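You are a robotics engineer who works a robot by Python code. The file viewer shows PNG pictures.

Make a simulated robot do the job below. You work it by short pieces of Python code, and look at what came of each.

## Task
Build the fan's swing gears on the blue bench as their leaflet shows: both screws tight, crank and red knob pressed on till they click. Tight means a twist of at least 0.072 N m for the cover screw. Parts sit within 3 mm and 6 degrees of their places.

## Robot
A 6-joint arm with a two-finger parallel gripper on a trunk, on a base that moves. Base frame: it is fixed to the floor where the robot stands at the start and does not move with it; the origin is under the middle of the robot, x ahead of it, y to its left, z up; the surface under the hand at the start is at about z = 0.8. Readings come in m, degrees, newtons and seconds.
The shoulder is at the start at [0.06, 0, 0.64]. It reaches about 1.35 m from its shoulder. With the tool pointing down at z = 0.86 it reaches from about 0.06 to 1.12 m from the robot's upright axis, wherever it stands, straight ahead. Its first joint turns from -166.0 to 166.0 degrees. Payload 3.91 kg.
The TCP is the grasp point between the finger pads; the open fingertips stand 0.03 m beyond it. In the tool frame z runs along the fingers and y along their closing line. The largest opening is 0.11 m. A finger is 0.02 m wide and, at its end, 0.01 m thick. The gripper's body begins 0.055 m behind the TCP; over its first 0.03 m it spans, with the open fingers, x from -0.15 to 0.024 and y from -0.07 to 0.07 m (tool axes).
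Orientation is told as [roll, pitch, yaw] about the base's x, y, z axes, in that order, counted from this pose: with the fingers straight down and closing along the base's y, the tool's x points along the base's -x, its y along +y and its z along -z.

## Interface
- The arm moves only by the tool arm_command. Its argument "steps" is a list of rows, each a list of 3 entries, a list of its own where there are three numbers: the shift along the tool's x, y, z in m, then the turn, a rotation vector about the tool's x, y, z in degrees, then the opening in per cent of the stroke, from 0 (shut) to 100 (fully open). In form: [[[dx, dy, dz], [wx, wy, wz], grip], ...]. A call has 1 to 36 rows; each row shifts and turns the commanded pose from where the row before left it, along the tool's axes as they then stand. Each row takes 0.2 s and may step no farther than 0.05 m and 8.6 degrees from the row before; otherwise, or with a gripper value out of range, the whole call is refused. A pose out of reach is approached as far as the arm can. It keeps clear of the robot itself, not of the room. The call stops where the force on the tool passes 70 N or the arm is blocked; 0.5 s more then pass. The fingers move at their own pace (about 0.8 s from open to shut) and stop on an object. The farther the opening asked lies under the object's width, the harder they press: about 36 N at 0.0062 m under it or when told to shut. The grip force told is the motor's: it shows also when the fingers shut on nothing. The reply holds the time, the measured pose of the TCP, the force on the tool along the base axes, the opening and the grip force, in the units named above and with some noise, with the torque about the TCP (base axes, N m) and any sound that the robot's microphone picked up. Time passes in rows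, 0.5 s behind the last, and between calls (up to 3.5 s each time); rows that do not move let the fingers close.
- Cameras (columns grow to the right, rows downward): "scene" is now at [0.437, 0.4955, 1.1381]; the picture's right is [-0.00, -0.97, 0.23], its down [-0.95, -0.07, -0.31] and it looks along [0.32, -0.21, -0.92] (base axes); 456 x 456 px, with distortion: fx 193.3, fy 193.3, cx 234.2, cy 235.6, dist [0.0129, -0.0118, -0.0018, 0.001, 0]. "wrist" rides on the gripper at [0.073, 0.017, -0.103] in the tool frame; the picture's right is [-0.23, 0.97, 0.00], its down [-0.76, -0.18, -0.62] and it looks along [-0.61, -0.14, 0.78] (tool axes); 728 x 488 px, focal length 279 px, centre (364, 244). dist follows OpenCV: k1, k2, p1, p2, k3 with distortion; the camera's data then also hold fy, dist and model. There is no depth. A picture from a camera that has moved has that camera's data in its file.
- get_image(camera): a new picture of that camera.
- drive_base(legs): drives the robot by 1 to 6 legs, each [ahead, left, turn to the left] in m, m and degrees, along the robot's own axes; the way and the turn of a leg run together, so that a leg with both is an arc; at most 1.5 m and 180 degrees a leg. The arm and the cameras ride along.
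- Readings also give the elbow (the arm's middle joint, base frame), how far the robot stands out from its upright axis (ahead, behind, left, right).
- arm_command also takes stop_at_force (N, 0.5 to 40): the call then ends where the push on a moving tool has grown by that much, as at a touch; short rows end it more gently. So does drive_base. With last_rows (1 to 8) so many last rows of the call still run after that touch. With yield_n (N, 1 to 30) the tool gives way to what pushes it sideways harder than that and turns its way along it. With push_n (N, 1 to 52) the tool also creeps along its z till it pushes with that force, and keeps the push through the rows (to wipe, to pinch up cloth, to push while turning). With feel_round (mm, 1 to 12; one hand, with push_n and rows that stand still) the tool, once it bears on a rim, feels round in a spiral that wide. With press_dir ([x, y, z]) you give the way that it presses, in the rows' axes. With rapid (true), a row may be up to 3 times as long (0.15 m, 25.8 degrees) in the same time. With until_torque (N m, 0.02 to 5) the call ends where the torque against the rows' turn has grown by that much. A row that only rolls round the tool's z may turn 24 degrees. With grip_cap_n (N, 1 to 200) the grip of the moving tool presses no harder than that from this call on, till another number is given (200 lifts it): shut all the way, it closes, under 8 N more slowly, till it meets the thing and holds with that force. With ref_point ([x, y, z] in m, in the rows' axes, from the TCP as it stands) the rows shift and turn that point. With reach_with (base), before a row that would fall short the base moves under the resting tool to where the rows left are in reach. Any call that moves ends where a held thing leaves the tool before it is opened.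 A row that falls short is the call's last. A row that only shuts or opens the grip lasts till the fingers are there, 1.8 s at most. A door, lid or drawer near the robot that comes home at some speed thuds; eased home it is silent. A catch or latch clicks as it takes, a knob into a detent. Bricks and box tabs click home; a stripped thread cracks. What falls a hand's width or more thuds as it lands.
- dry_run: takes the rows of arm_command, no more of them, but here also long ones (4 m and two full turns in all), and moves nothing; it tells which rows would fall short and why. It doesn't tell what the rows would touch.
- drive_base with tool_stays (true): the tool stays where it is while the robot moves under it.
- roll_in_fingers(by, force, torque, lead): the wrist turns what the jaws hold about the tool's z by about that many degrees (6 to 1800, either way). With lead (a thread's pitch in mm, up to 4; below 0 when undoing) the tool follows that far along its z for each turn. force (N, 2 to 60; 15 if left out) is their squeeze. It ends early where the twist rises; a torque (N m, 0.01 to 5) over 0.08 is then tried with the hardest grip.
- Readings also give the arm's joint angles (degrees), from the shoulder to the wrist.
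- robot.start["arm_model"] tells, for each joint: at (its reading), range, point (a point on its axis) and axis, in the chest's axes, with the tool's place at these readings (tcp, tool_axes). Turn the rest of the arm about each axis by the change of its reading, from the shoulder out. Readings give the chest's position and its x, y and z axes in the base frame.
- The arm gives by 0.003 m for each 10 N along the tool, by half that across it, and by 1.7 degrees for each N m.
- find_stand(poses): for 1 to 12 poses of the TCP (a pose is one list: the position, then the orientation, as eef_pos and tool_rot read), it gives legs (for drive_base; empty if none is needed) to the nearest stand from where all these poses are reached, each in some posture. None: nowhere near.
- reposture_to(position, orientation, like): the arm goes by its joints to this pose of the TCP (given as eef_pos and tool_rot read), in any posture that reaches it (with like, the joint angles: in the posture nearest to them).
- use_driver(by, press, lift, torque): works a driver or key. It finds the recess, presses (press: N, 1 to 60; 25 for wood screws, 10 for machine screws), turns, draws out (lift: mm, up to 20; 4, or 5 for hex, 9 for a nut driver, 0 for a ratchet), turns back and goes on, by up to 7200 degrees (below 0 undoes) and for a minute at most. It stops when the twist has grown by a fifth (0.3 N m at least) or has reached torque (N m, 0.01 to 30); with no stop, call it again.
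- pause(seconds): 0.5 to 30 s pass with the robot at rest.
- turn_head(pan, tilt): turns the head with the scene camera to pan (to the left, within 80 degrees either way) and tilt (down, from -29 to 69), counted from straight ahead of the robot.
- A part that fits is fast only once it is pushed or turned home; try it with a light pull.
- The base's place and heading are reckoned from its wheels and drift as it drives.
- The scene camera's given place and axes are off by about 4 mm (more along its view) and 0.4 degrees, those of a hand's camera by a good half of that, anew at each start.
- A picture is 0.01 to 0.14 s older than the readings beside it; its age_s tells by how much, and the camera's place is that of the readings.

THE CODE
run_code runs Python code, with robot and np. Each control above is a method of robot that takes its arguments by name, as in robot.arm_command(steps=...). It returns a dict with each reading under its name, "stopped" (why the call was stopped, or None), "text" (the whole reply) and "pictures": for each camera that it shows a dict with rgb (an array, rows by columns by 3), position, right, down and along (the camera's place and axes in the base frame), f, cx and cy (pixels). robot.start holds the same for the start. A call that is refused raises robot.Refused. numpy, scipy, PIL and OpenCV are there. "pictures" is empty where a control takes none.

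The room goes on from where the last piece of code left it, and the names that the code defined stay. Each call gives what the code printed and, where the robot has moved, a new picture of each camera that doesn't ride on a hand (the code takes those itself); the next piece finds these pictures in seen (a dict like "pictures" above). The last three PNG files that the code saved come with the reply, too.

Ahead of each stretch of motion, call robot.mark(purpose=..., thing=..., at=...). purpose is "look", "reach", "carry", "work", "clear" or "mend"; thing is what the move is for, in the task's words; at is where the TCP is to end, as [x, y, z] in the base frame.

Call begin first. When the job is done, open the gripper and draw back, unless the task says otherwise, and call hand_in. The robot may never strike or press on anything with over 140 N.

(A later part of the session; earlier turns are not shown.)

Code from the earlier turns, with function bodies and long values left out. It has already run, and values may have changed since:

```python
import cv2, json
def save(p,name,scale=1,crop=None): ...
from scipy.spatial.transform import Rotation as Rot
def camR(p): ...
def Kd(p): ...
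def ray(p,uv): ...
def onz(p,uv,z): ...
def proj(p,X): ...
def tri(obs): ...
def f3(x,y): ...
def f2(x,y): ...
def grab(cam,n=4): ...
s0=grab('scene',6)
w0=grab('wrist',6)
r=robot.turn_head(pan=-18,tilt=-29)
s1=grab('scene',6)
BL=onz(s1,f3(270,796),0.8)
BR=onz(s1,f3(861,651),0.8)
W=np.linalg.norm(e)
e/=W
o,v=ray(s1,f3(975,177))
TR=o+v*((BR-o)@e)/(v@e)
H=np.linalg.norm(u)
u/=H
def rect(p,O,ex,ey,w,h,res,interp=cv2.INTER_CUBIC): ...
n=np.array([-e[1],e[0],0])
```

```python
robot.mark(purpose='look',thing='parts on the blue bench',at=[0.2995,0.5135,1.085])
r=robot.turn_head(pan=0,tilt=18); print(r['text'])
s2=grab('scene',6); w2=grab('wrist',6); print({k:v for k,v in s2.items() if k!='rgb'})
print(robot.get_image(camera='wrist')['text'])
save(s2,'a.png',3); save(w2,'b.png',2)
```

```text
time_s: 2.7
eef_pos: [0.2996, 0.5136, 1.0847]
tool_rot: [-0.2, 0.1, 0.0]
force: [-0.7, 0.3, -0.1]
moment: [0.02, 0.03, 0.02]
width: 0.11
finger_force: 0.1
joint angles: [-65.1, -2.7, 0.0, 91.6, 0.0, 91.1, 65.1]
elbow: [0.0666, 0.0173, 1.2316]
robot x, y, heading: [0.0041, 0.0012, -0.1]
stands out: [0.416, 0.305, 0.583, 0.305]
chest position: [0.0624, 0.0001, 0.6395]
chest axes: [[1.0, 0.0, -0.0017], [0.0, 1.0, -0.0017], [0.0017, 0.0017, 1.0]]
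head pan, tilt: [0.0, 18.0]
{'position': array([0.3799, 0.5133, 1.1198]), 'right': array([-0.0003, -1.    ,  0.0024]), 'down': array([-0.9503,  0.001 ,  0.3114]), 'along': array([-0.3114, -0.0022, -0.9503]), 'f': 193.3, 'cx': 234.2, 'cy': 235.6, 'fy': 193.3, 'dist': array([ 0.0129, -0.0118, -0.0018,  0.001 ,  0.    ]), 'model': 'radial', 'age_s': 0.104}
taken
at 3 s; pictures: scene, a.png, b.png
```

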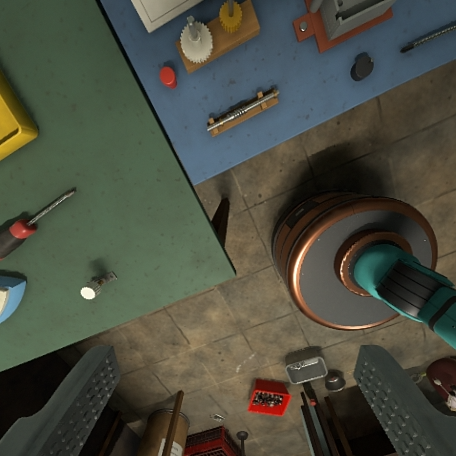

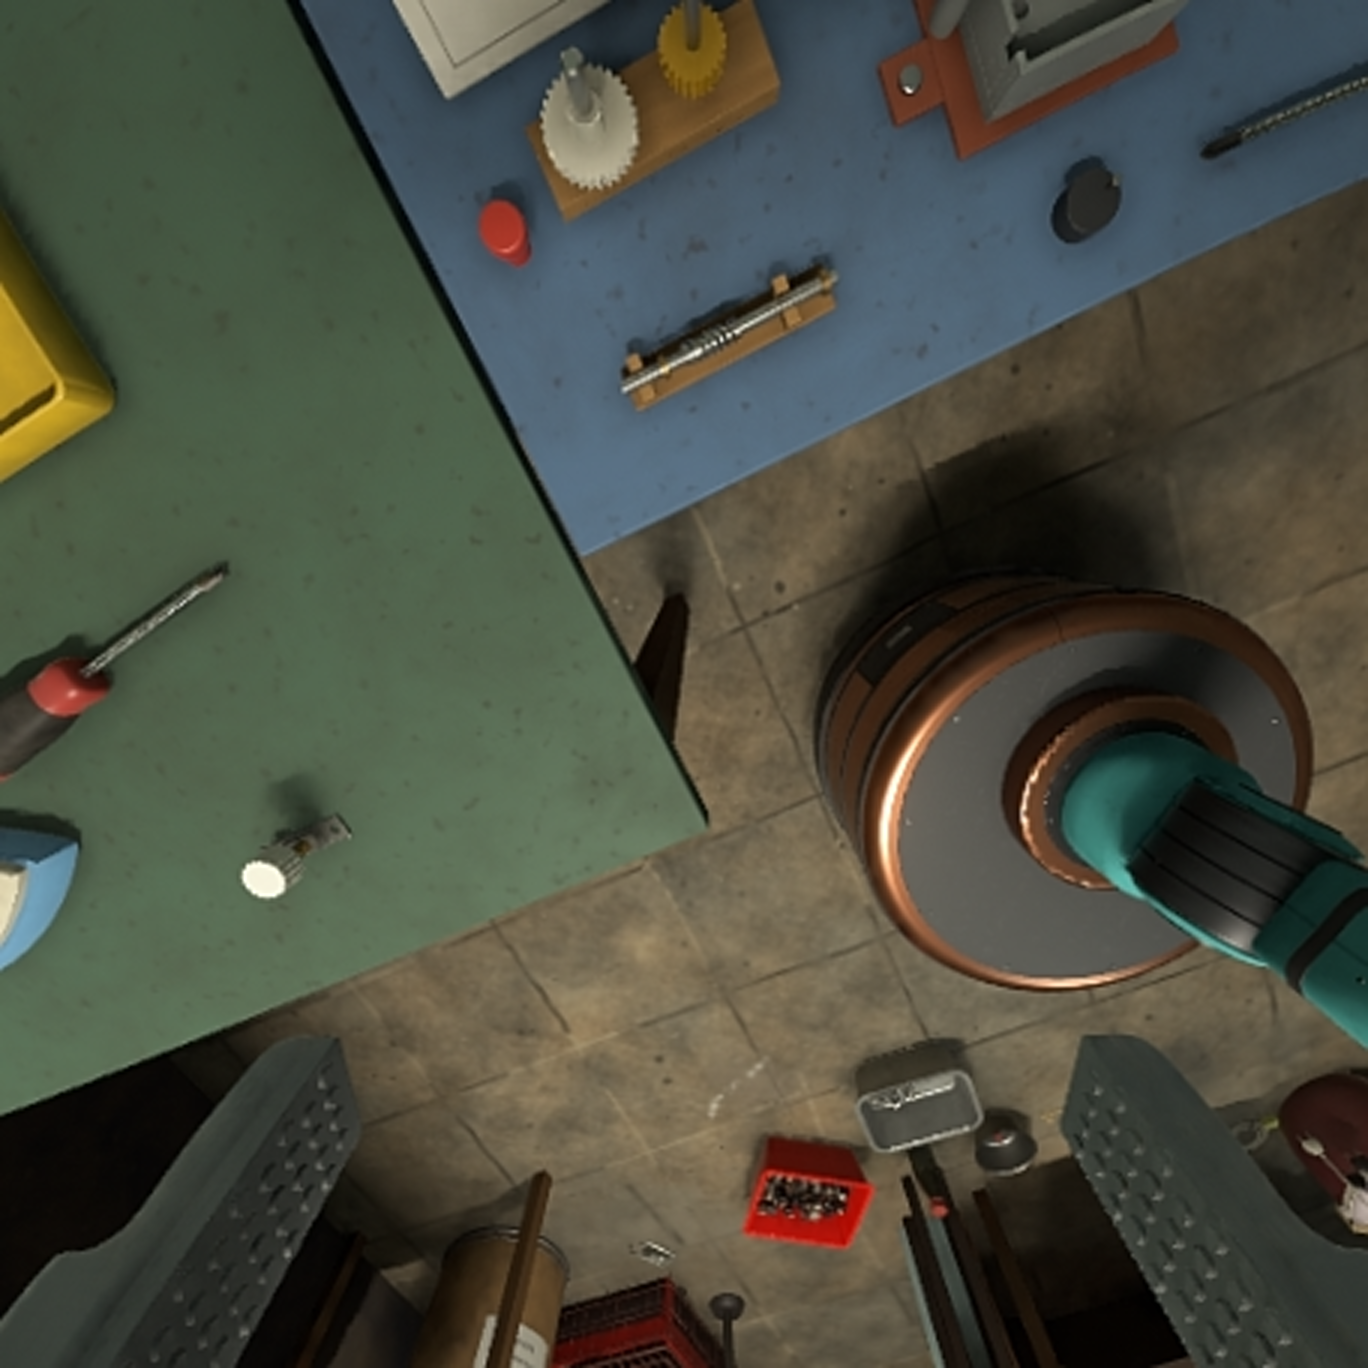

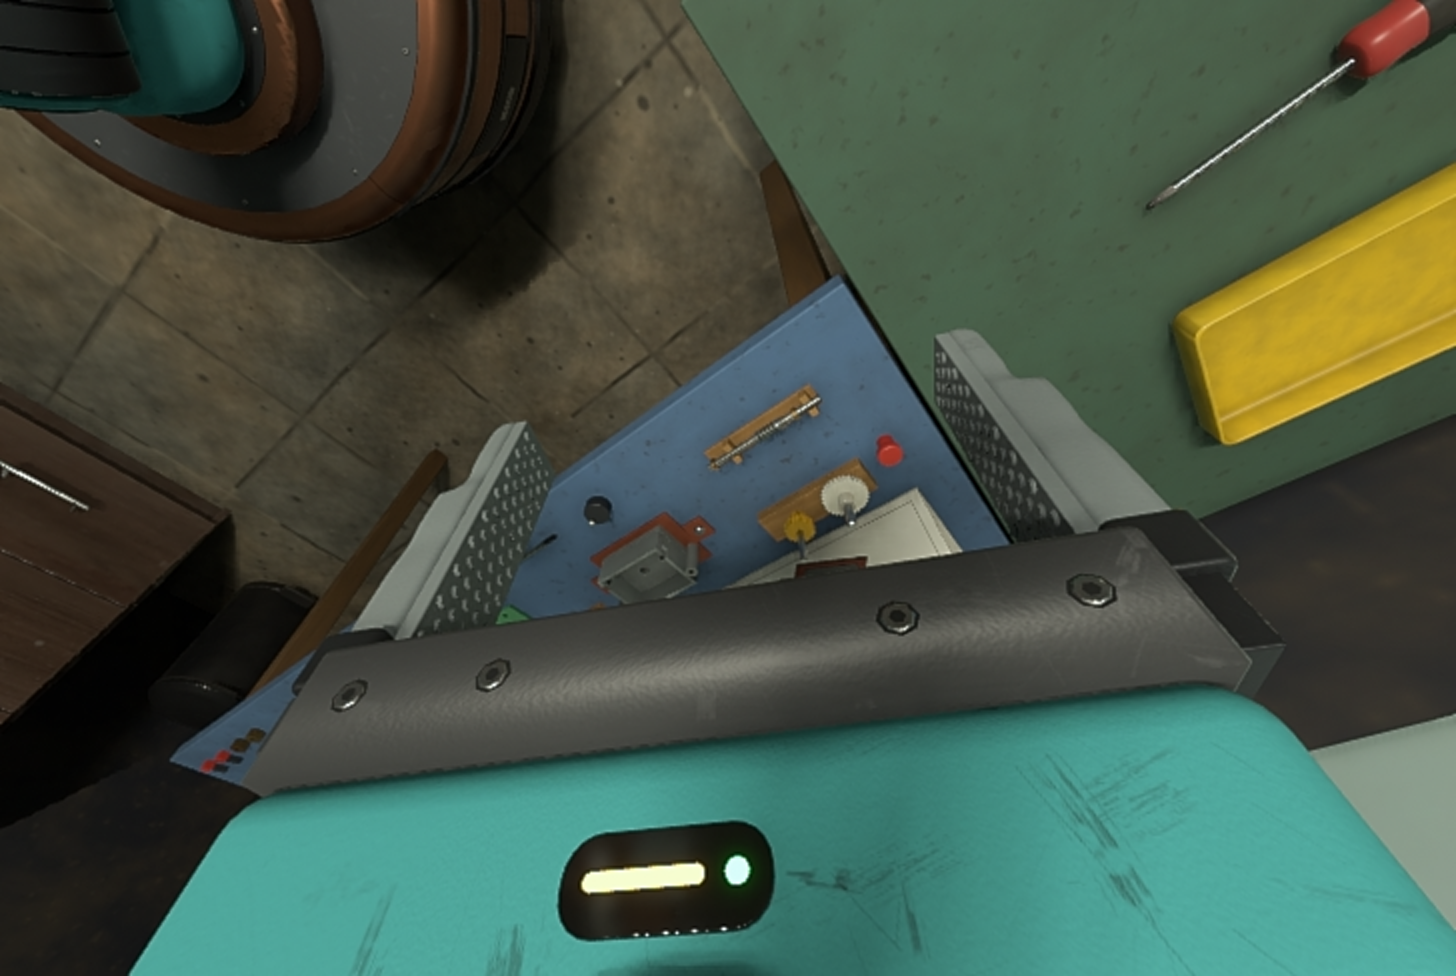

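```python
print(tri([(s2,f3(226,568)),(w2,f2(1147,207))]))
TH=24.4; BO=np.array([0.5562,0.6202,0.8]); RB=Rot.from_euler('z',TH-90,degrees=True).as_matrix()
def B2W(p): return BO+np.array(p,float)/1000@RB.T     # bench mm -> base m
def W2B(X): return (np.array(X,float)-BO)@RB*1000
R0=np.diag([-1.,1,-1])
def Rrpy(rpy): return Rot.from_euler('xyz',rpy,degrees=True).as_matrix()@R0
def rpyR(R): return Rot.from_matrix(R@R0.T).as_euler('xyz',degrees=True)
def Rpsi(psi): return Rrpy([0,0,TH+psi])
last=r
def pose(r=None):
    r=r or last; return np.array(r['eef_pos'],float),Rrpy(r['tool_rot'])
def plan(p,R,g,wps,v=0.03,w=8.0,ease=True):
    # wps: list of (pos,R,grip%) ; smooth flowing rows through the waypoints
    P=[p]+[x[0] for x in wps];Rs=[R]+[x[1] for x in wps];G=[g]+[x[2] for x in wps]
    L=[max(np.linalg.norm(P[i+1]-P[i])/v,np.degrees(Rot.from_matrix(Rs[i].T@Rs[i+1]).magnitude())/w,1e-6) for i in range(len(wps))]
    C=np.r_[0,np.cumsum(L)];T=C[-1]
    N=int(np.ceil(T+(1.0 if ease and T>1.5 else 0)-1e-9)); N=max(N,1)
    wt=np.ones(N)
    if ease and T>1.5: wt[0]=wt[-1]=0.5
    S=np.cumsum(wt)/wt.sum()*T
    rows=[];pc,Rc=p,R
    for s in S:
        i=min(np.searchsorted(C,s-1e-9)-1,len(wps)-1);i=max(i,0);t=min(1,(s-C[i])/L[i])
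        pn=P[i]+(P[i+1]-P[i])*t;Rn=Rs[i]@Rot.from_rotvec(Rot.from_matrix(Rs[i].T@Rs[i+1]).as_rotvec()*t).as_matrix()
        rows.append([(Rc.T@(pn-pc)).tolist(),Rot.from_matrix(Rc.T@Rn).as_rotvec(degrees=True).tolist(),float(G[i]+(G[i+1]-G[i])*t)])
        pc,Rc=pn,Rn
    return rows
grip=100.
def show(r):
    p,R=pose(r)
    extra=[l for l in r['text'].split('\n') if l.split(':')[0] not in ('time_s','eef_pos','tool_rot','force','moment','width','finger_force','joint angles','elbow','robot x, y, heading','stands out','chest position','chest axes','head pan, tilt')]
    print('t',r['time_s'],'tcpB',np.round(W2B(p),1),'rot',r['tool_rot'],'psi',round(r['tool_rot'][2]-TH,1),'F_B',np.round(np.array(r['force'])@RB,1),'M_B',np.round(np.array(r['moment'])@RB,3),'w',r['width'],'ff',r['finger_force'],'j7',r['joint angles'][-1],'stopped',r['stopped'],extra)
def cmd(rows,**kw):
    global last,grip
    last=robot.arm_command(steps=rows,**kw); grip=rows[-1][2]; show(last); return last
def go(wps,v=0.03,w=8.0,hold=0,start=None,**kw):
    p,R=start or pose()
    W=[(B2W(x[0]),Rpsi(x[1]) if np.isscalar(x[1]) else x[1],x[2] if len(x)>2 else grip) for x in wps]
    rows=plan(p,R,grip,W,v,w)
    rows+= [[[0,0,0],[0,0,0],rows[-1][2]]]*hold
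    return cmd(rows,**kw)
V={}
def snap(name,n=5):
    V[name]=dict(s=grab('scene',n),w=grab('wrist',n),r={k:v for k,v in last.items() if k!='pictures'}); return V[name]
def mark(purpose,thing,at): robot.mark(purpose=purpose,thing=thing,at=[round(float(x),4) for x in B2W(at)])
V['v0']=dict(s=s2,w=w2,r={k:v for k,v in last.items() if k!='pictures'})
mark('reach','white gear',[50,-43,78])
go([([30,-160,195],-65,70)])
v=snap('v1'); save(v['s'],'a.png',3); save(v['w'],'b.png',2)
print({k:x for k,x in v['s'].items() if k!='rgb'})
```

```text
(array([0.3561, 0.7563, 0.8197]), [array([-2.4, -0.5]), array([-2.5, -0.6])])
t 5.5 tcpB [  30.  -160.7  195.5] rot [0.1, 0.2, -40.8] psi -65.2 F_B [ 0.3  0.6 -0.2] M_B [0.008 0.018 0.   ] w 0.077 ff 0.0 j7 96.4 stopped None ["joints allow a turn about the tool's z of: [70.0, -260.0]"]
{'position': array([0.4825, 0.4742, 1.0311]), 'right': array([-0.6534, -0.7571, -0.0006]), 'down': array([-0.7198,  0.6209,  0.3105]), 'along': array([-0.2346,  0.2033, -0.9506]), 'f': 193.3, 'cx': 234.2, 'cy': 235.6, 'fy': 193.3, 'dist': array([ 0.0129, -0.0118, -0.0018,  0.001 ,  0.    ]), 'model': 'radial', 'age_s': 0.12}
at 6 s; pictures: scene, a.png, b.png
```

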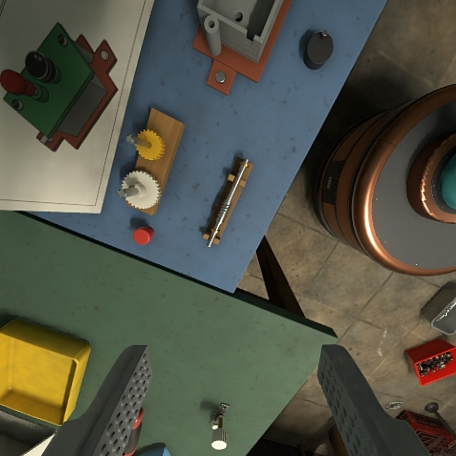

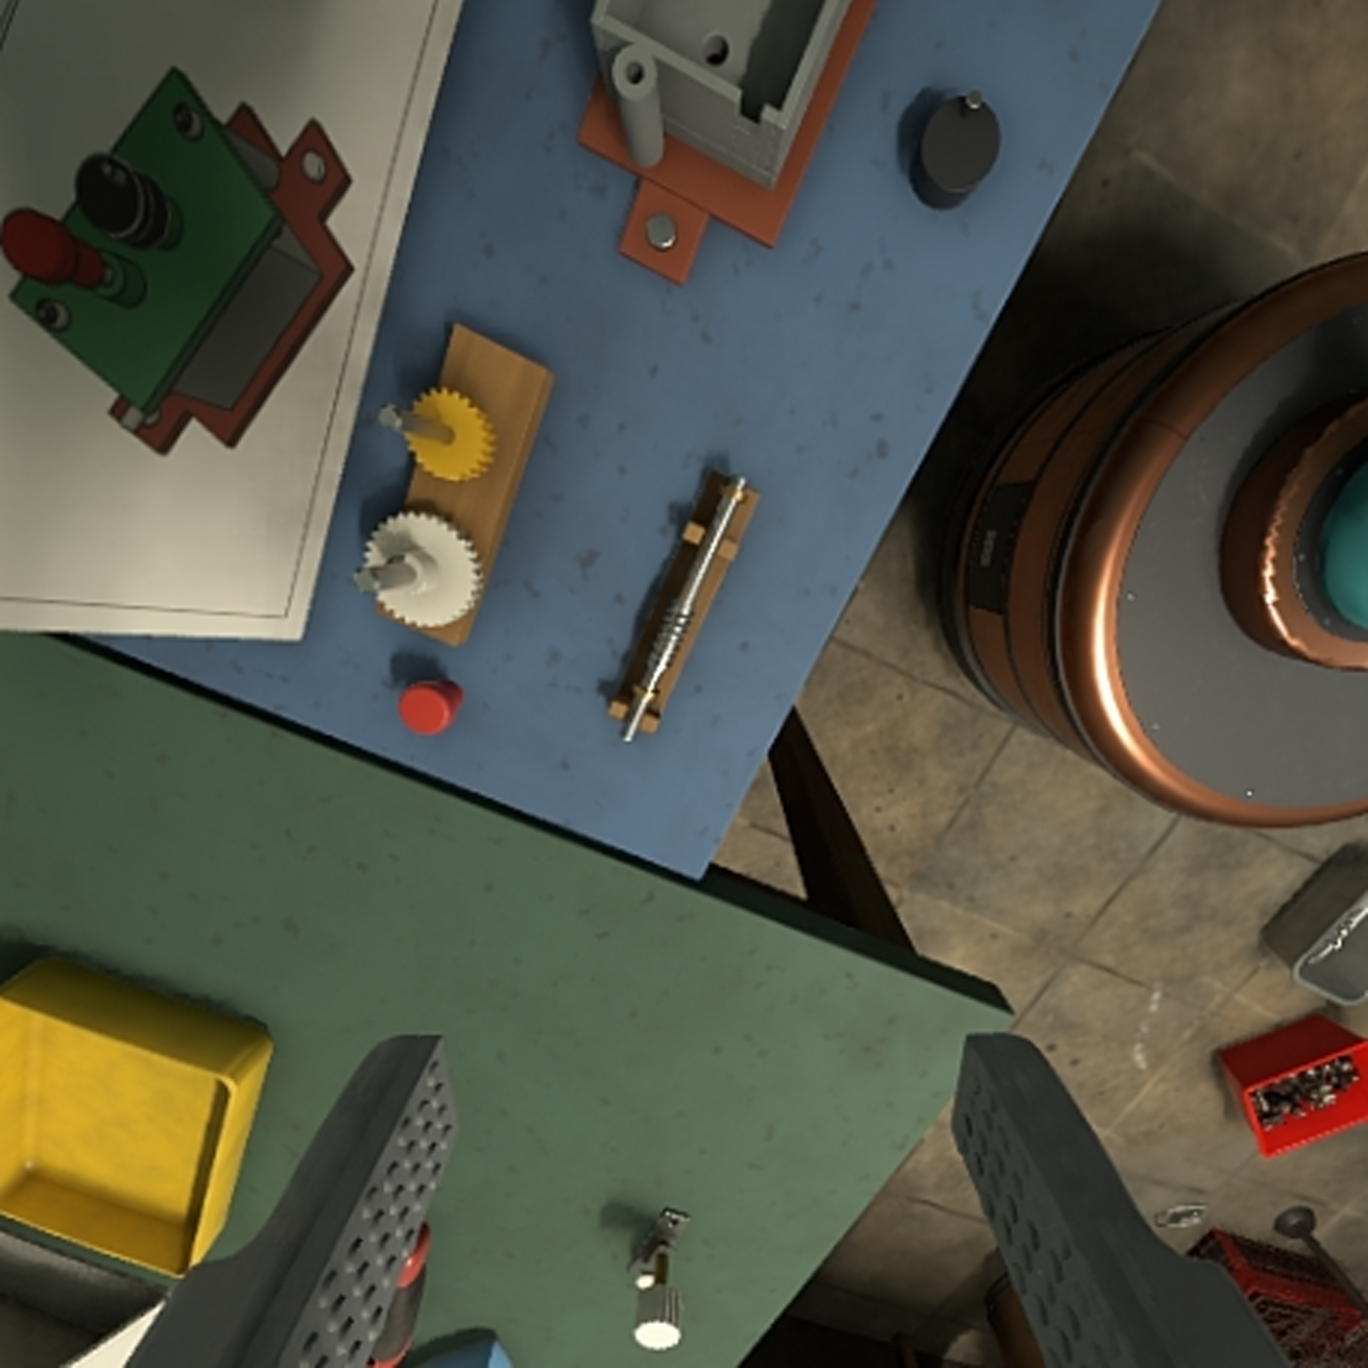

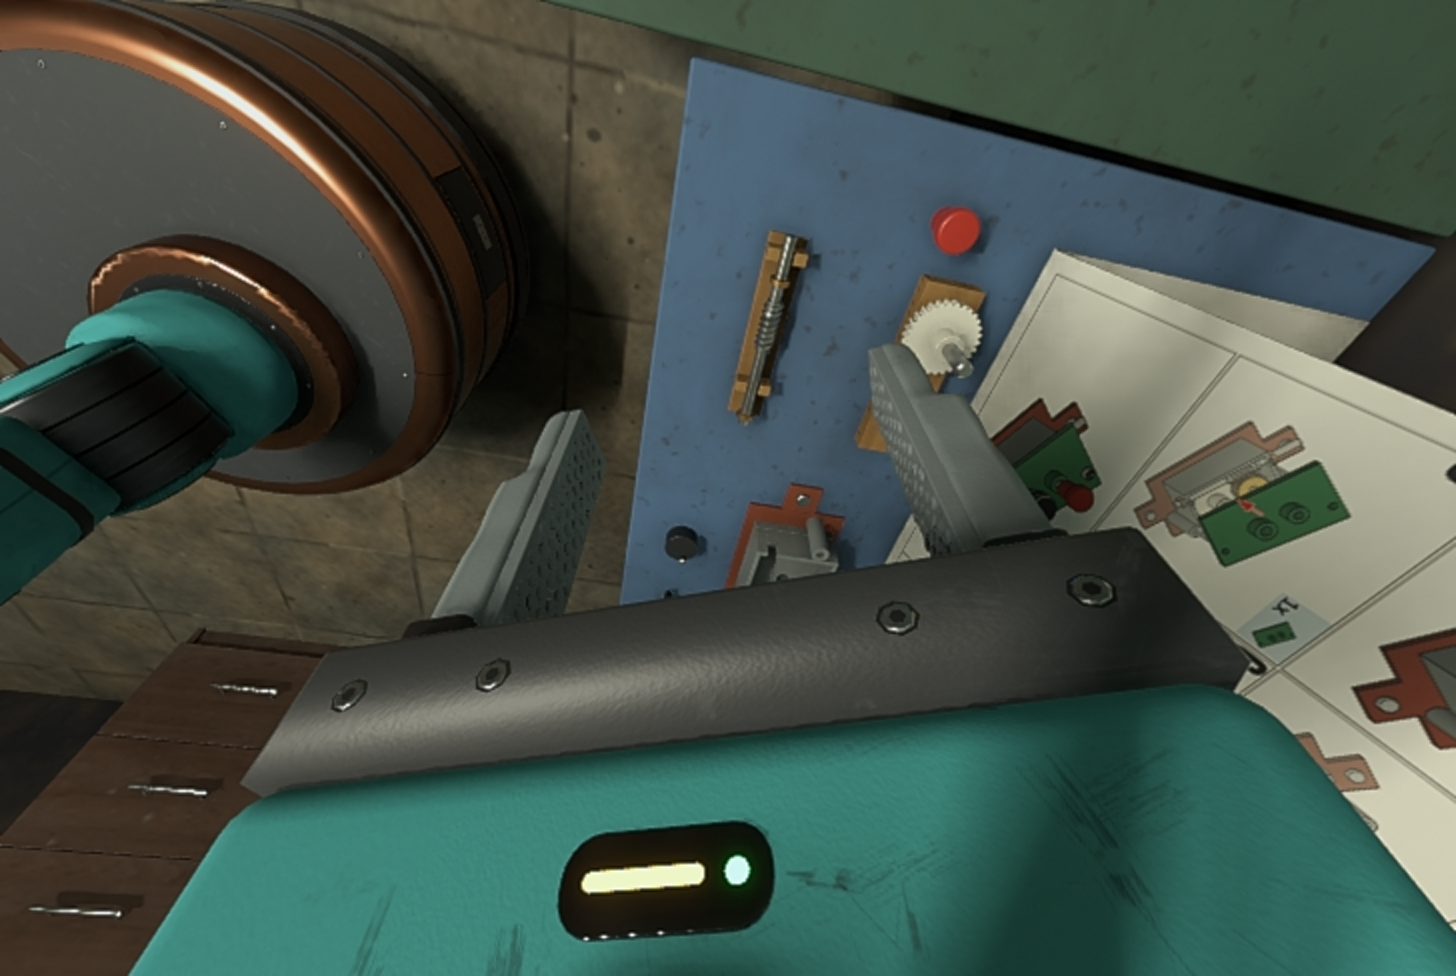

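```python
go([([47,-80,135],-90,40)])
v=snap('v2'); save(v['s'],'a.png',3); save(v['w'],'b.png',2)
ps=[robot.get_image(camera='wrist')['pictures']['wrist'] for i in range(4)]
for p in ps: print(p['position'],p['right'],p['along'])
```

```text
t 7.1 tcpB [ 46.9 -81.  137. ] rot [0.0, 0.2, -65.2] psi -89.6 F_B [-0.3 -0.1  0.9] M_B [ 0.009 -0.004  0.   ] w 0.0439 ff 0.1 j7 116.1 stopped None ["joints allow a turn about the tool's z of: [50.0, -280.0]"]
[0.4873 0.6178 1.04  ] [ 0.9796  0.2012 -0.0024] [ 0.1231 -0.6088 -0.7837]
[0.4873 0.6178 1.04  ] [ 0.9796  0.2012 -0.0024] [ 0.1231 -0.6088 -0.7837]
[0.4873 0.6178 1.04  ] [ 0.9796  0.2012 -0.0024] [ 0.1231 -0.6088 -0.7837]
[0.4873 0.6178 1.04  ] [ 0.9796  0.2012 -0.0024] [ 0.1231 -0.6088 -0.7837]
at 7 s; pictures: scene, a.png, b.png
```

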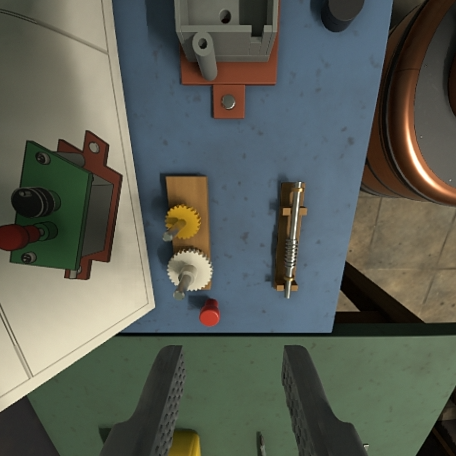

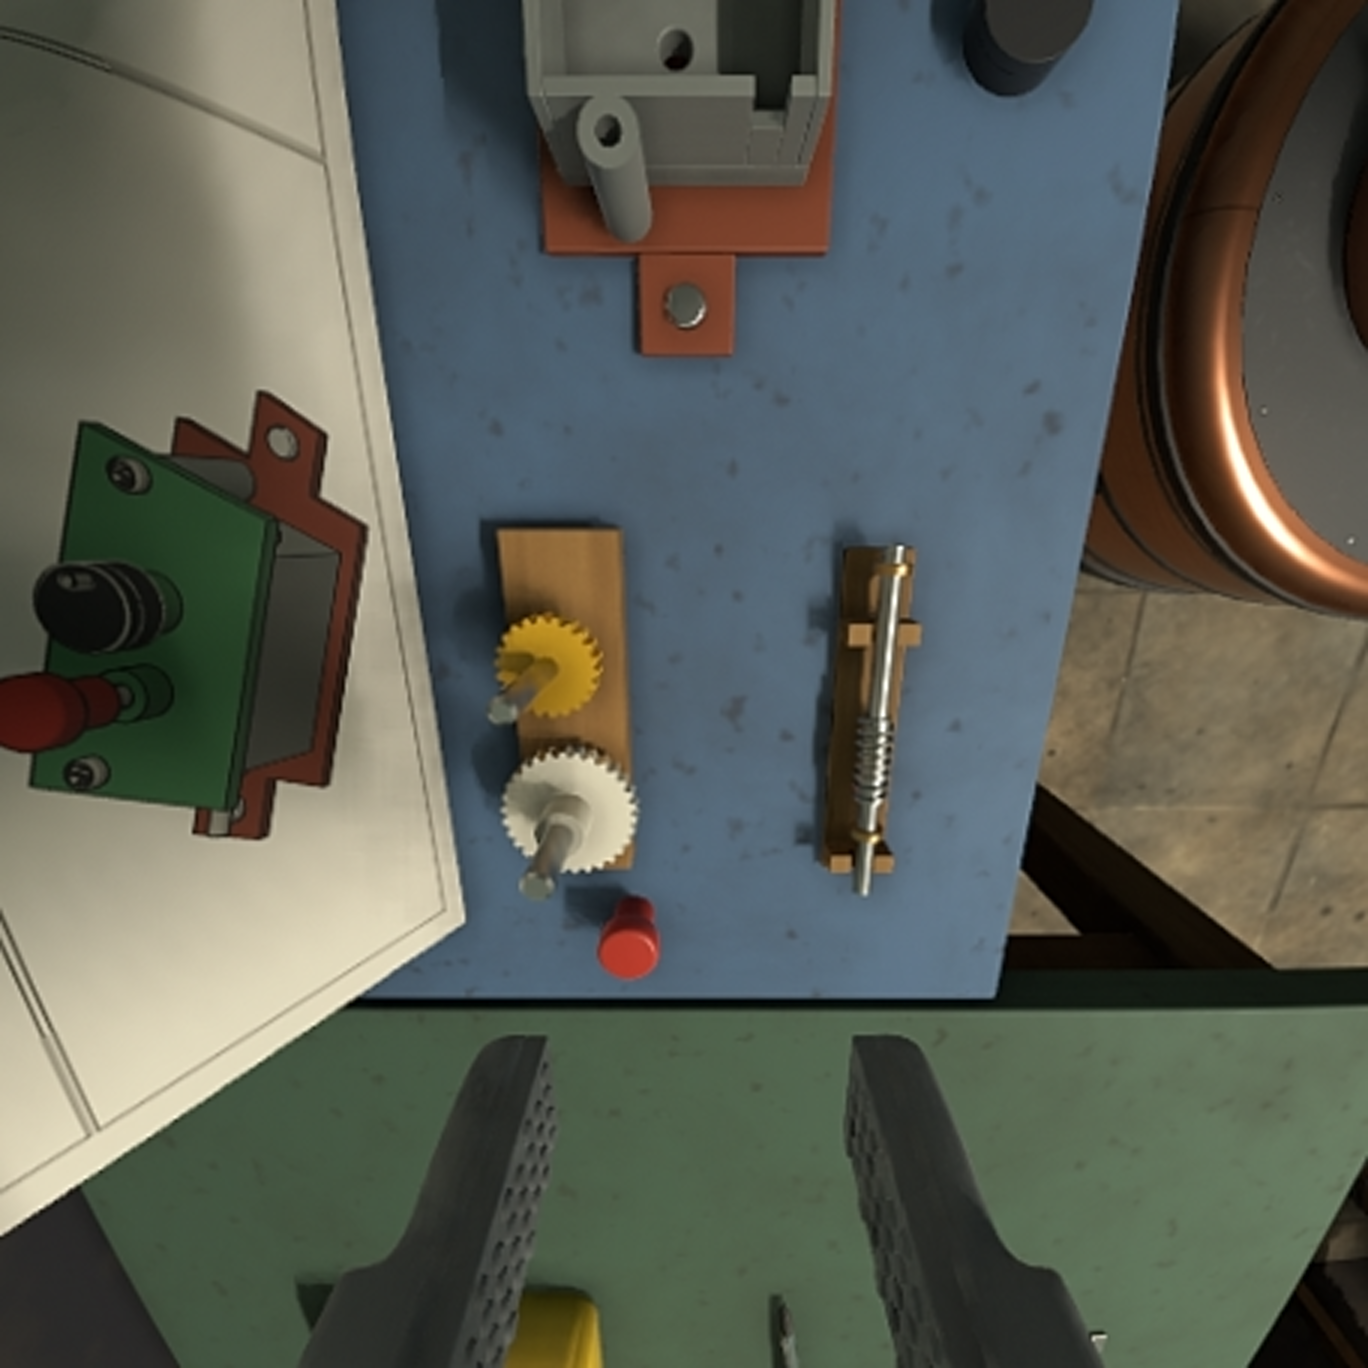

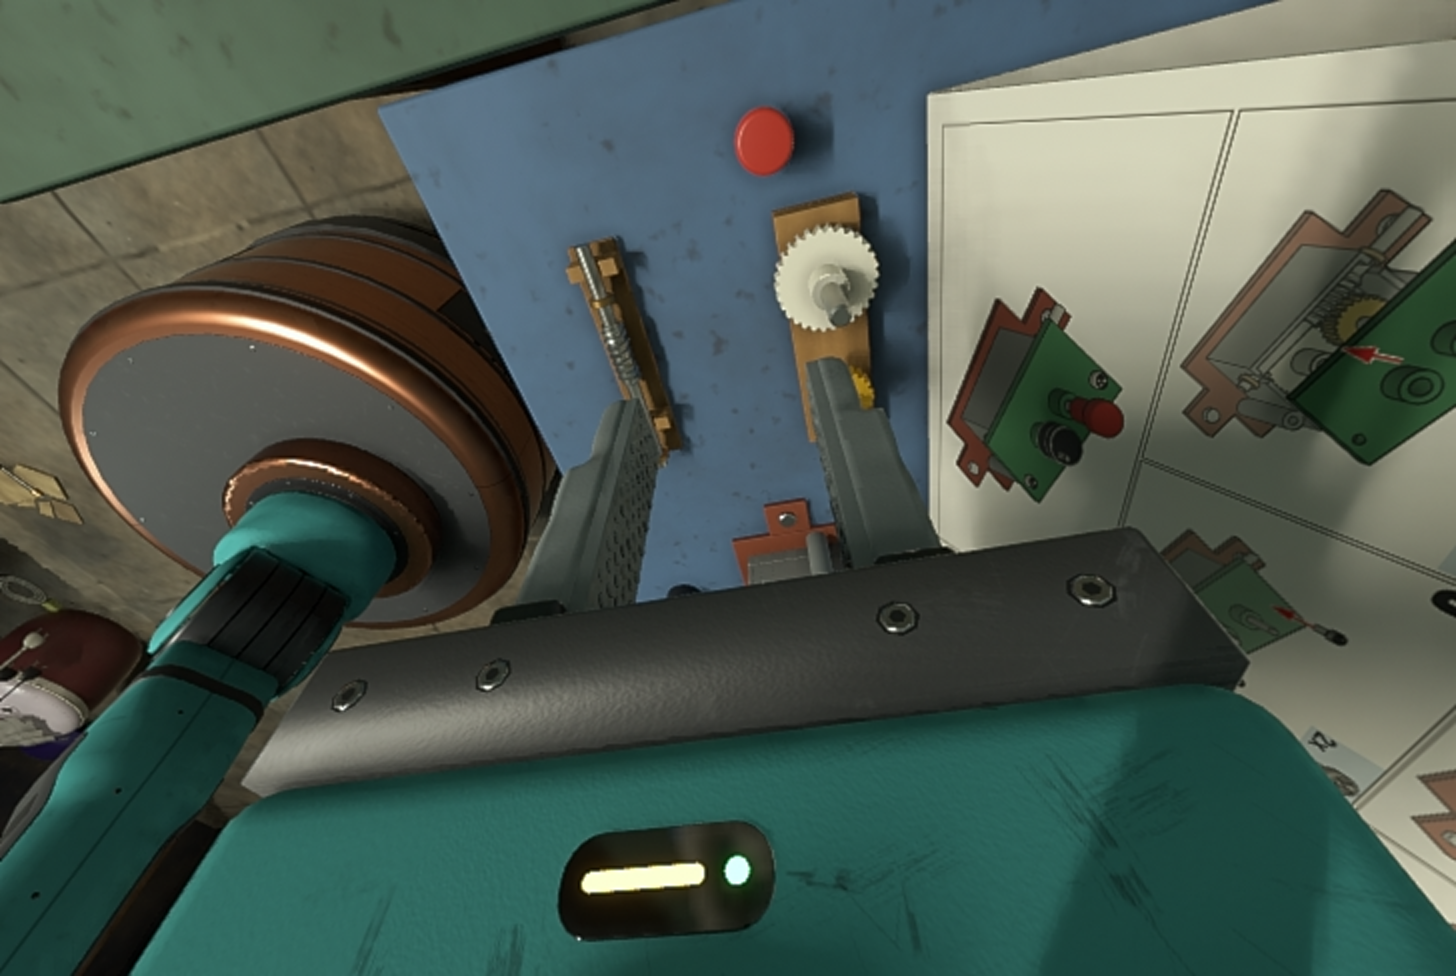

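```python
for k in V:
    p,R=pose(V[k]['r'])
    for c in 'sw':
        q=V[k][c]; print(k,c,R.T@(q['position']-p)*1000,Rot.from_matrix(R.T@camR(q)).as_rotvec(degrees=True))
p,R=pose(robot.start); q=robot.start['pictures']['wrist']; print(R.T@(q['position']-p)*1000,Rot.from_matrix(R.T@camR(q)).as_rotvec(degrees=True))
def rectB(p,a0,a1,b0,b1,z,res=0.4):
    return rect(p,B2W([a0,b1,z]),RB[:,0],-RB[:,1],(a1-a0)/1000-1e-9,(b1-b0)/1000-1e-9,res/1000)
ims=[np.hstack([rectB(V[k][c],-60,300,-200,20,0,0.5) for c in 'sw']) for k in V]
save(np.vstack(ims),'a.png')
```

```text
v0 s [-80.2386  -0.423  -35.2388] [-14.211   14.1097 -89.1819]
v0 w [  73.2809   17.8384 -103.6352] [-27.4576 -34.3701  98.8645]
v1 s [-79.6959  -0.127  -35.8787] [-13.9878  14.0882 -89.1981]
v1 w [  74.7745   17.981  -102.8084] [-27.5073 -34.704   98.7212]
v2 s [-80.6241   0.4748 -34.9816] [-14.0808  14.2053 -89.143 ]
v2 w [  73.4351   17.7928 -102.7443] [-27.338  -34.6534  98.7661]
[  73.3807   17.9194 -103.5035] [-27.478  -34.4459  98.8394]
at 7 s; pictures: a.png
```

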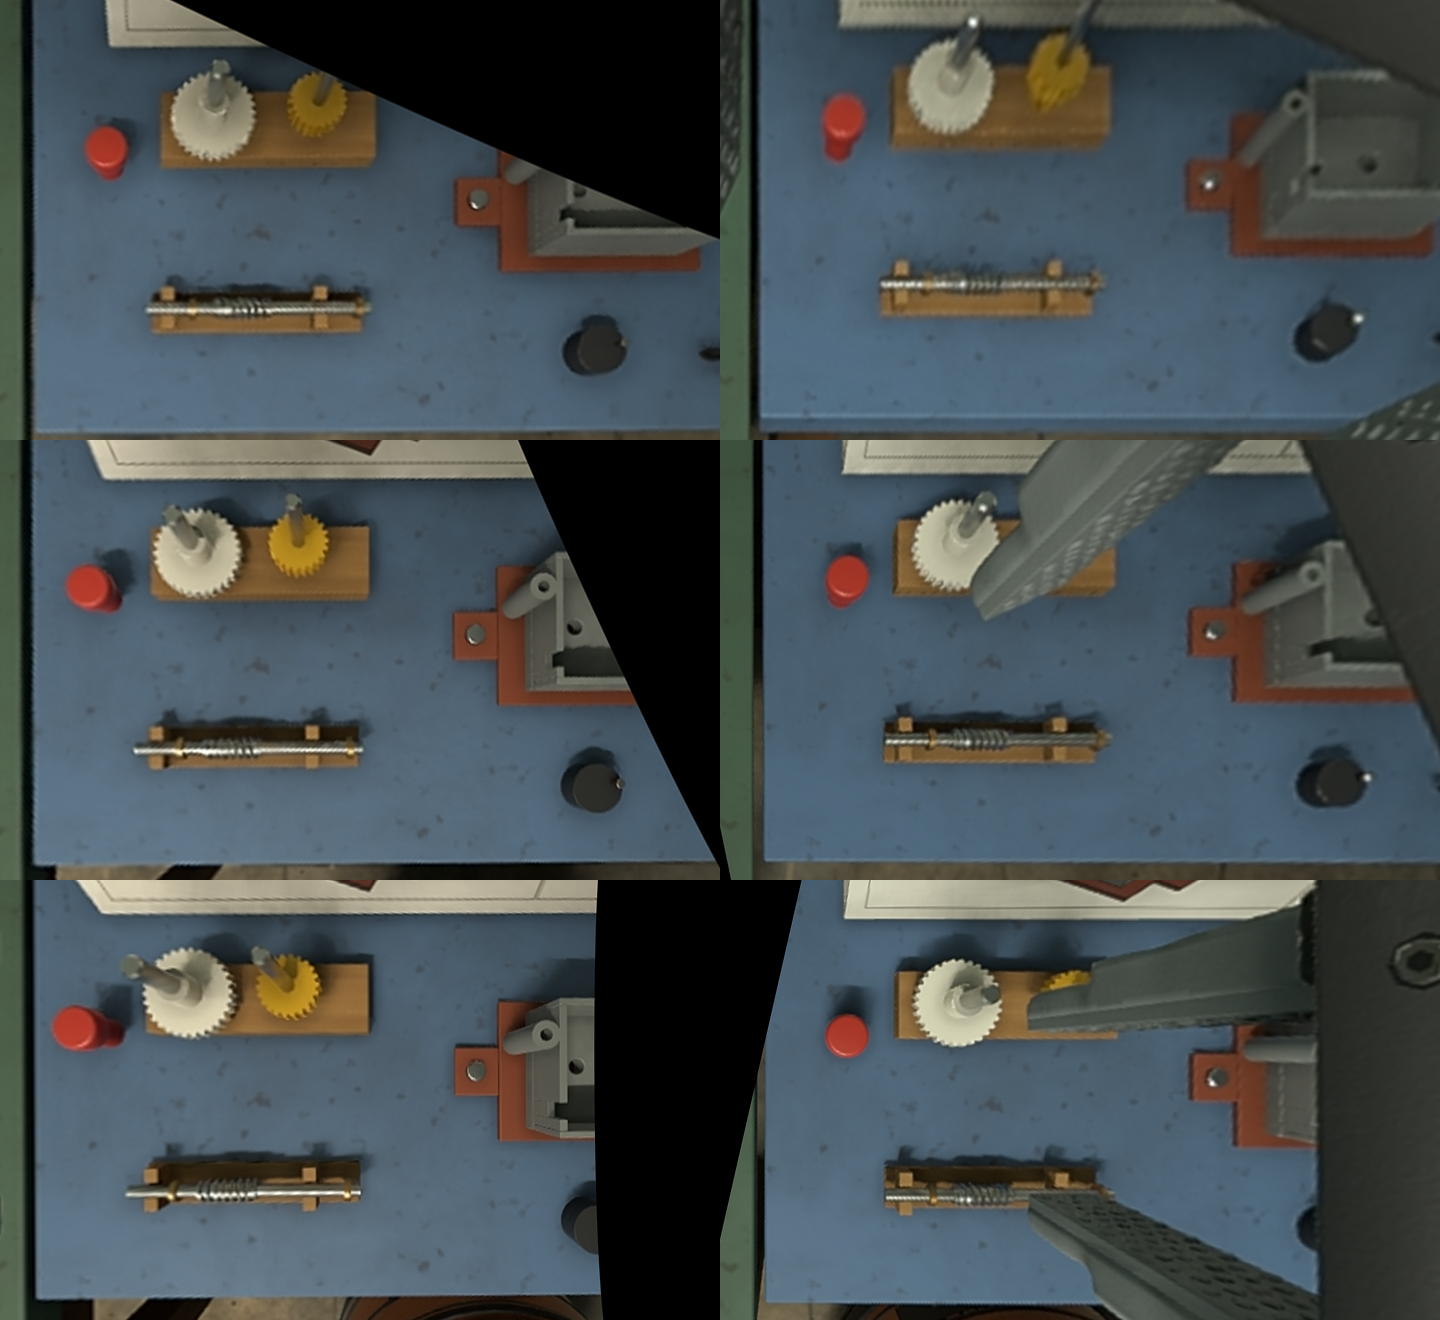

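```python
from scipy.optimize import least_squares
from scipy import ndimage as ndi, sparse
class Cam:
    def __init__(s,p=None):
        if p is not None:
            s.K,s.d=Kd(p); s.C=W2B(p['position']); s.R=RB.T@camR(p); s.rgb=p['rgb']
    def copy(s):
        c=Cam(); c.__dict__.update(s.__dict__); return c
    def proj(s,X):
        X=np.array(X,float); Xc=(X-s.C)@s.R; z=np.maximum(Xc[...,2],1e-3); x=Xc[...,0]/z;y=Xc[...,1]/z
        k1,k2,p1,p2,k3=s.d; r2=x*x+y*y; r2c=np.minimum(r2,3.6); f=1+k1*r2c+k2*r2c*r2c
        xd=x*f+2*p1*x*y+p2*(r2+2*x*x); yd=y*f+p1*(r2+2*y*y)+2*p2*x*y
        return np.stack([xd*s.K[0,0]+s.K[0,2],yd*s.K[1,1]+s.K[1,2]],-1)
    def ray(s,uv):
        uv=np.array(uv,float)
        xy=cv2.undistortPointsIter(uv.reshape(-1,1,2),s.K,s.d,None,None,(3,50,1e-9))[:,0]
        v=np.c_[xy,np.ones(len(xy))]@s.R.T; v/=np.linalg.norm(v,axis=1)[:,None]; return v.reshape(uv.shape[:-1]+(3,))
    def onz(s,uv,z,ax=2):
        v=s.ray(uv); return s.C+v*((z-s.C[ax])/v[...,ax])[...,None]
    def warp(s,O,ex,ey,nx,ny,img=None,interp=cv2.INTER_CUBIC):
        X=np.array(O,float)+np.arange(nx)[None,:,None]*np.array(ex,float)+np.arange(ny)[:,None,None]*np.array(ey,float)
        uv=np.clip(s.proj(X),-1e4,1e4).astype(np.float32)
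        return cv2.remap(s.rgb if img is None else img,uv[...,0],uv[...,1],interp)
    def top(s,a0,a1,b0,b1,z,res=0.1):
        return s.warp([a0,b1,z],[res,0,0],[0,-res,0],int(round((a1-a0)/res)),int(round((b1-b0)/res)))
def triB(obs):
    A=np.zeros((3,3));b=np.zeros(3)
    for c,uv in obs:
        v=c.ray(uv);M=np.eye(3)-np.outer(v,v);A+=M;b+=M@c.C
    X=np.linalg.solve(A,b); return np.round(X,2),[tuple(np.round(c.proj(X)-np.array(uv),1).tolist()) for c,uv in obs]
def toolB(r):
    p,R=pose(r); return W2B(p),RB.T@R
MNT={}
for c in 'sw':
    p,R=toolB(V['v0']['r']); q=Cam(V['v0'][c]); MNT[c]=(R.T@(q.C-p),R.T@q.R)
def selfmask(c,cam,width):
    t=cam.copy(); t.C,t.R=MNT[c]; m=np.ones(cam.rgb.shape[:2],np.uint8)
    for sg in (1,-1):
        P=np.array([[x,sg*(width*500+y),z] for z,th in ((32,12),(-5,22),(-25 if c=='s' else -55,24)) for x in (-12,12) for y in (-2,th)])
        cv2.fillConvexPoly(m,cv2.convexHull(t.proj(P).astype(np.int32)),0)
    if c=='w': cv2.fillPoly(m,[np.array([[60,488],[115,385],[155,318],[590,252],[645,320],[730,488]])],0)
    m[:2]=0;m[-2:]=0;m[:,:2]=0;m[:,-2:]=0
    if c=='s':
        yy,xx=np.mgrid[:456,:456]; m[np.hypot(xx-234,yy-236)>270]=0
    return m
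# planes: origin, ex, ey (unit), extents
PL={'bench':dict(O=np.array([-40.,10,0]),ex=np.array([1.,0,0]),ey=np.array([0,-1.,0]),w=640,h=205),
    'leaf':dict(O=np.array([0,0,0.])+300*np.array([0,np.sin(np.radians(31)),np.cos(np.radians(31))]),ex=np.array([1.,0,0]),ey=-np.array([0,np.sin(np.radians(31)),np.cos(np.radians(31))]),w=420,h=300)}
RES=0.5
def planeimg(cam,mask,pn):
    P=PL[pn]; a=(P['O'],P['ex']*RES,P['ey']*RES,int(P['w']/RES),int(P['h']/RES))
    im=cam.warp(*a,img=cam.rgb.astype(np.float32)); m=cam.warp(*a,img=mask,interp=cv2.INTER_NEAREST)>0
    if pn=='bench':
        sm=cv2.GaussianBlur(im,(0,0),1.0); blue=(sm[...,2]>sm[...,0]*1.22+2)&(sm[...,2]>sm[...,1]*1.08)&(sm[...,2]>45)
        nb=~blue; lab,n=ndi.label(nb); sz=np.bincount(lab.ravel()); nb&=sz[lab]>300
        m&=~ndi.binary_dilation(nb,iterations=4)
    g=np.log(np.maximum(im[...,2]*0.6+im[...,1]*0.4,1)+5); mf=m.astype(np.float32)
    lo=cv2.GaussianBlur(g*mf,(0,0),5)/np.maximum(cv2.GaussianBlur(mf,(0,0),5),1e-3)
    hi=cv2.GaussianBlur(g*mf,(0,0),1.2)/np.maximum(cv2.GaussianBlur(mf,(0,0),1.2),1e-3)
    d=(hi-lo)*mf
    if pn=='bench': d=np.clip(d,-0.12,0.04)
    return d.astype(np.float32),m
def match(T,img,m,x,y,hs,sr):
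    H,W=img.shape
    x0,y0=max(x-hs-sr,0),max(y-hs-sr,0);x1,y1=min(x+hs+sr+1,W),min(y+hs+sr+1,H)
    if x1-x0<2*hs+4 or y1-y0<2*hs+4: return None
    c=cv2.matchTemplate(img[y0:y1,x0:x1],T,cv2.TM_CCOEFF_NORMED)
    j,i=np.unravel_index(np.argmax(c),c.shape)
    if not(0<j<c.shape[0]-1 and 0<i<c.shape[1]-1): return None
    if m[y0+j:y0+j+2*hs+1,x0+i:x0+i+2*hs+1].mean()<0.95: return None
    g=np.array([c[j,i+1]-c[j,i-1],c[j+1,i]-c[j-1,i]])/2
    hxy=(c[j+1,i+1]+c[j-1,i-1]-c[j+1,i-1]-c[j-1,i+1])/4
    Hs=np.array([[c[j,i+1]+c[j,i-1]-2*c[j,i],hxy],[hxy,c[j+1,i]+c[j-1,i]-2*c[j,i]]])
    if np.linalg.eigvalsh(Hs)[1]>-0.02: return None
    d=-np.linalg.solve(Hs,g)
    return x0+i+hs+d[0],y0+j+hs+d[1],c[j,i]
def tracks(cams,masks,sr,hs=18,thr=0.72):
    out=[]
    for pn,P in PL.items():
        I={k:planeimg(cams[k],masks[k],pn) for k in cams}
        H,W=I[next(iter(I))][0].shape; nrm=np.cross(P['ex'],P['ey'])
        for y in range(hs+2,H-hs-2,26 if pn=='bench' else 36):
            for x in range(hs+2,W-hs-2,26 if pn=='bench' else 36):
                X=P['O']+RES*(x*P['ex']+y*P['ey'])
                ks=[k for k in cams if I[k][1][y-hs:y+hs+1,x-hs:x+hs+1].mean()>0.97]
                if len(ks)<2: continue
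                def rs(k):
                    u=cams[k].proj(np.array([X,X+P['ex'],X+P['ey']])); return np.linalg.svd(u[1:]-u[0])[1][1]
                best=[]
                for k0 in sorted(ks,key=rs)[::-1][:2]:
                    T=I[k0][0][y-hs:y+hs+1,x-hs:x+hs+1]
                    if T.std()<(0.006 if pn=='bench' else 0.03): continue
                    ob=[(k0,cams[k0].proj(X))]
                    for k in ks:
                        if k==k0 or rs(k)<0.5: continue
                        r=match(T,*I[k],x,y,hs,sr)
                        if r and r[2]>(thr if pn=='bench' else 0.85): ob.append((k,cams[k].proj(P['O']+RES*(r[0]*P['ex']+r[1]*P['ey']))))
                    if len(ob)>len(best): best=ob
                if len(best)>=2: out.append((pn,X,best))
    return out
cams={(k,c):Cam(V[k][c]) for k in V for c in 'sw'}
masks={(k,c):selfmask(c,cams[k,c],V[k]['r']['width']) for k in V for c in 'sw'}
TR_=tracks(cams,masks,26)
from collections import Counter
print(Counter((t[0],k) for t in TR_ for k,_ in t[2]))
```

```text
Counter({('bench', ('v2', 's')): 100, ('bench', ('v1', 's')): 100, ('bench', ('v0', 's')): 88, ('bench', ('v1', 'w')): 88, ('bench', ('v2', 'w')): 62, ('bench', ('v0', 'w')): 41, ('leaf', ('v2', 'w')): 18, ('leaf', ('v2', 's')): 18, ('leaf', ('v1', 's')): 14, ('leaf', ('v1', 'w')): 6})
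at 7 s; pictures: none, as the robot has not moved
```

```python
def rv(x): return Rot.from_rotvec(x,degrees=True).as_matrix()
MNT0={c:MNT[c] for c in 'sw'}
def build(x,keys):
    M={c:(MNT0[c][0]+x[6*i:6*i+3],rv(x[6*i+3:6*i+6])@MNT0[c][1]) for i,c in enumerate('sw')}
    pl={'bench':(np.array([0,0,x[12]]),np.array([0,0,1.])),'leaf':(np.array([0,x[13],0]),rv([x[14],0,x[15]])@np.array([0,-np.cos(np.radians(31)),np.sin(np.radians(31))]))}
    cs={};T={}
    for i,k in enumerate(keys):
        p,R=toolB(V[k]['r']); d=x[22+6*i:28+6*i]; p=p+d[:3];R=rv(d[3:])@R;T[k]=(p,R)
        for j,c in enumerate('sw'):
            q=base[k,c].copy();q.C=p+R@M[c][0];q.R=R@M[c][1];q.K=q.K.copy();e=x[16+3*j:19+3*j];q.K[0,0]+=e[0];q.K[1,1]+=e[0];q.K[0,2]+=e[1];q.K[1,2]+=e[2];cs[k,c]=q
    return M,pl,cs,T
def runBA(TR_,keys,x0=None,extra=None,ksig=(0.3,0.5,0.5)):
    global base
    base={(k,c):Cam(V[k][c]) for k in keys for c in 'sw'}
    ob={kc:[(i,uv) for i,t in enumerate(TR_) for k,uv in t[2] if k==kc] for kc in base}
    ob={kc:(np.array([o[0] for o in v]),np.array([o[1] for o in v])) for kc,v in ob.items() if v}
    pn=[t[0] for t in TR_]
    def res(x,raw=False):
        M,pl,cs,T=build(x,keys)
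        O=np.array([pl[p][0] for p in pn]);N=np.array([pl[p][1] for p in pn])
        S=np.zeros((len(pn),3));Wt=np.zeros(len(pn))
        for kc,(ii,uv) in ob.items():
            v=cs[kc].ray(uv);t=((O[ii]-cs[kc].C)*N[ii]).sum(1)/(v*N[ii]).sum(1);w=(cs[kc].K[0,0]/t)**2
            S[ii]+=(cs[kc].C+v*t[:,None])*w[:,None];Wt[ii]+=w
        X=S/Wt[:,None]
        rr={kc:cs[kc].proj(X[ii])-uv for kc,(ii,uv) in ob.items()}
        if raw: return rr,X
        r=np.concatenate([a.ravel() for a in rr.values()])/0.25
        r=np.sign(r)*np.sqrt(np.log1p(r*r))
        pri=np.r_[x[:3]/4,x[3:6]/0.4,x[6:9]/2.5,x[9:12]/0.3,x[12:16]/20,x[16:22]/np.tile(ksig,2),x[22:]/np.tile([.4,.4,.4,.1,.1,.1],len(keys))]
        return np.r_[r,pri,extra(M,cs,T) if extra else []]
    x=np.zeros(22+6*len(keys))
    if x0 is not None: x[:len(x0)]=x0
    s=least_squares(res,x,x_scale='jac',max_nfev=60)
    rr,X=res(s.x,True); sd=np.sqrt(np.diag(np.linalg.inv(s.jac.T@s.jac)))
    print({kc[0]+kc[1]:(len(r),round(float(np.median(np.linalg.norm(r,axis=1))),2)) for kc,r in rr.items()})
    print('s',s.x[:6].round(2),sd[:6].round(2));print('w',s.x[6:12].round(2),sd[6:12].round(2));print('pl',s.x[12:16].round(2),sd[12:16].round(2),'K',s.x[16:22].round(2));print(s.x[22:].reshape(-1,6).round(2))
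    return s.x
keys=list(V)
xb=runBA(TR_,keys)
def adopt(xb,keys):
    global MNT,cams,TT,Z0,KK
    MNT,pl,cs,TT_=build(xb,keys); cams.update(cs); TT.update(TT_); Z0=xb[12]; PL['bench']['O'][2]=Z0
    KK={c:cs[keys[0],c].K for c in 'sw'}
    Rl=rv([xb[14],0,xb[15]]);up=Rl@np.array([0,np.sin(np.radians(31)),np.cos(np.radians(31))])
    PL['leaf'].update(O=pl['leaf'][0]+300*up,ex=Rl@np.array([1.,0,0]),ey=-up)
TT={}
adopt(xb,keys)
TR_=tracks(cams,masks,6,thr=0.65); xb=runBA(TR_,keys,xb); adopt(xb,keys)
save(V['v2']['s'],'a.png',9,(150,325,320,425)); save(V['v2']['w'],'b.png',9,(285,165,445,265))
```

```text
{'v0s': (88, 0.08), 'v0w': (41, 0.12), 'v1s': (114, 0.09), 'v1w': (94, 0.1), 'v2s': (118, 0.1), 'v2w': (80, 0.09)}
s [-2.45 -0.51 -1.54  0.05 -0.41  0.14] [0.83 0.88 2.12 0.08 0.08 0.22]
w [ 3.99  1.29  0.59  0.33  0.02 -0.09] [1.17 1.17 2.11 0.09 0.11 0.22]
pl [-1.21 -1.86  1.    0.44] [2.36 2.22 0.29 0.28] K [ 0.08  0.46  0.01  0.14 -0.5  -0.21]
[[ 0.04  0.02 -0.36  0.05  0.05 -0.04]
 [-0.14 -0.21  0.54  0.01 -0.05  0.01]
 [ 0.1   0.18 -0.18 -0.1   0.04  0.03]]
{'v0s': (81, 0.08), 'v0w': (22, 0.17), 'v1s': (105, 0.09), 'v1w': (86, 0.09), 'v2s': (105, 0.07), 'v2w': (74, 0.07)}
s [-2.58 -0.27 -1.54  0.06 -0.45  0.14] [0.84 0.89 2.12 0.09 0.08 0.22]
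w [ 4.04  1.45  0.59  0.35  0.02 -0.08] [1.18 1.18 2.11 0.1  0.11 0.22]
pl [-1.25 -1.46  1.02  0.31] [2.37 2.2  0.22 0.26] K [ 0.13  0.42 -0.15  0.17 -0.64 -0.29]
[[ 0.03 -0.   -0.37  0.06  0.03 -0.05]
 [-0.1  -0.16  0.53  0.   -0.05  0.02]
 [ 0.07  0.16 -0.16 -0.08  0.05  0.03]]
at 7 s; pictures: a.png, b.png
```

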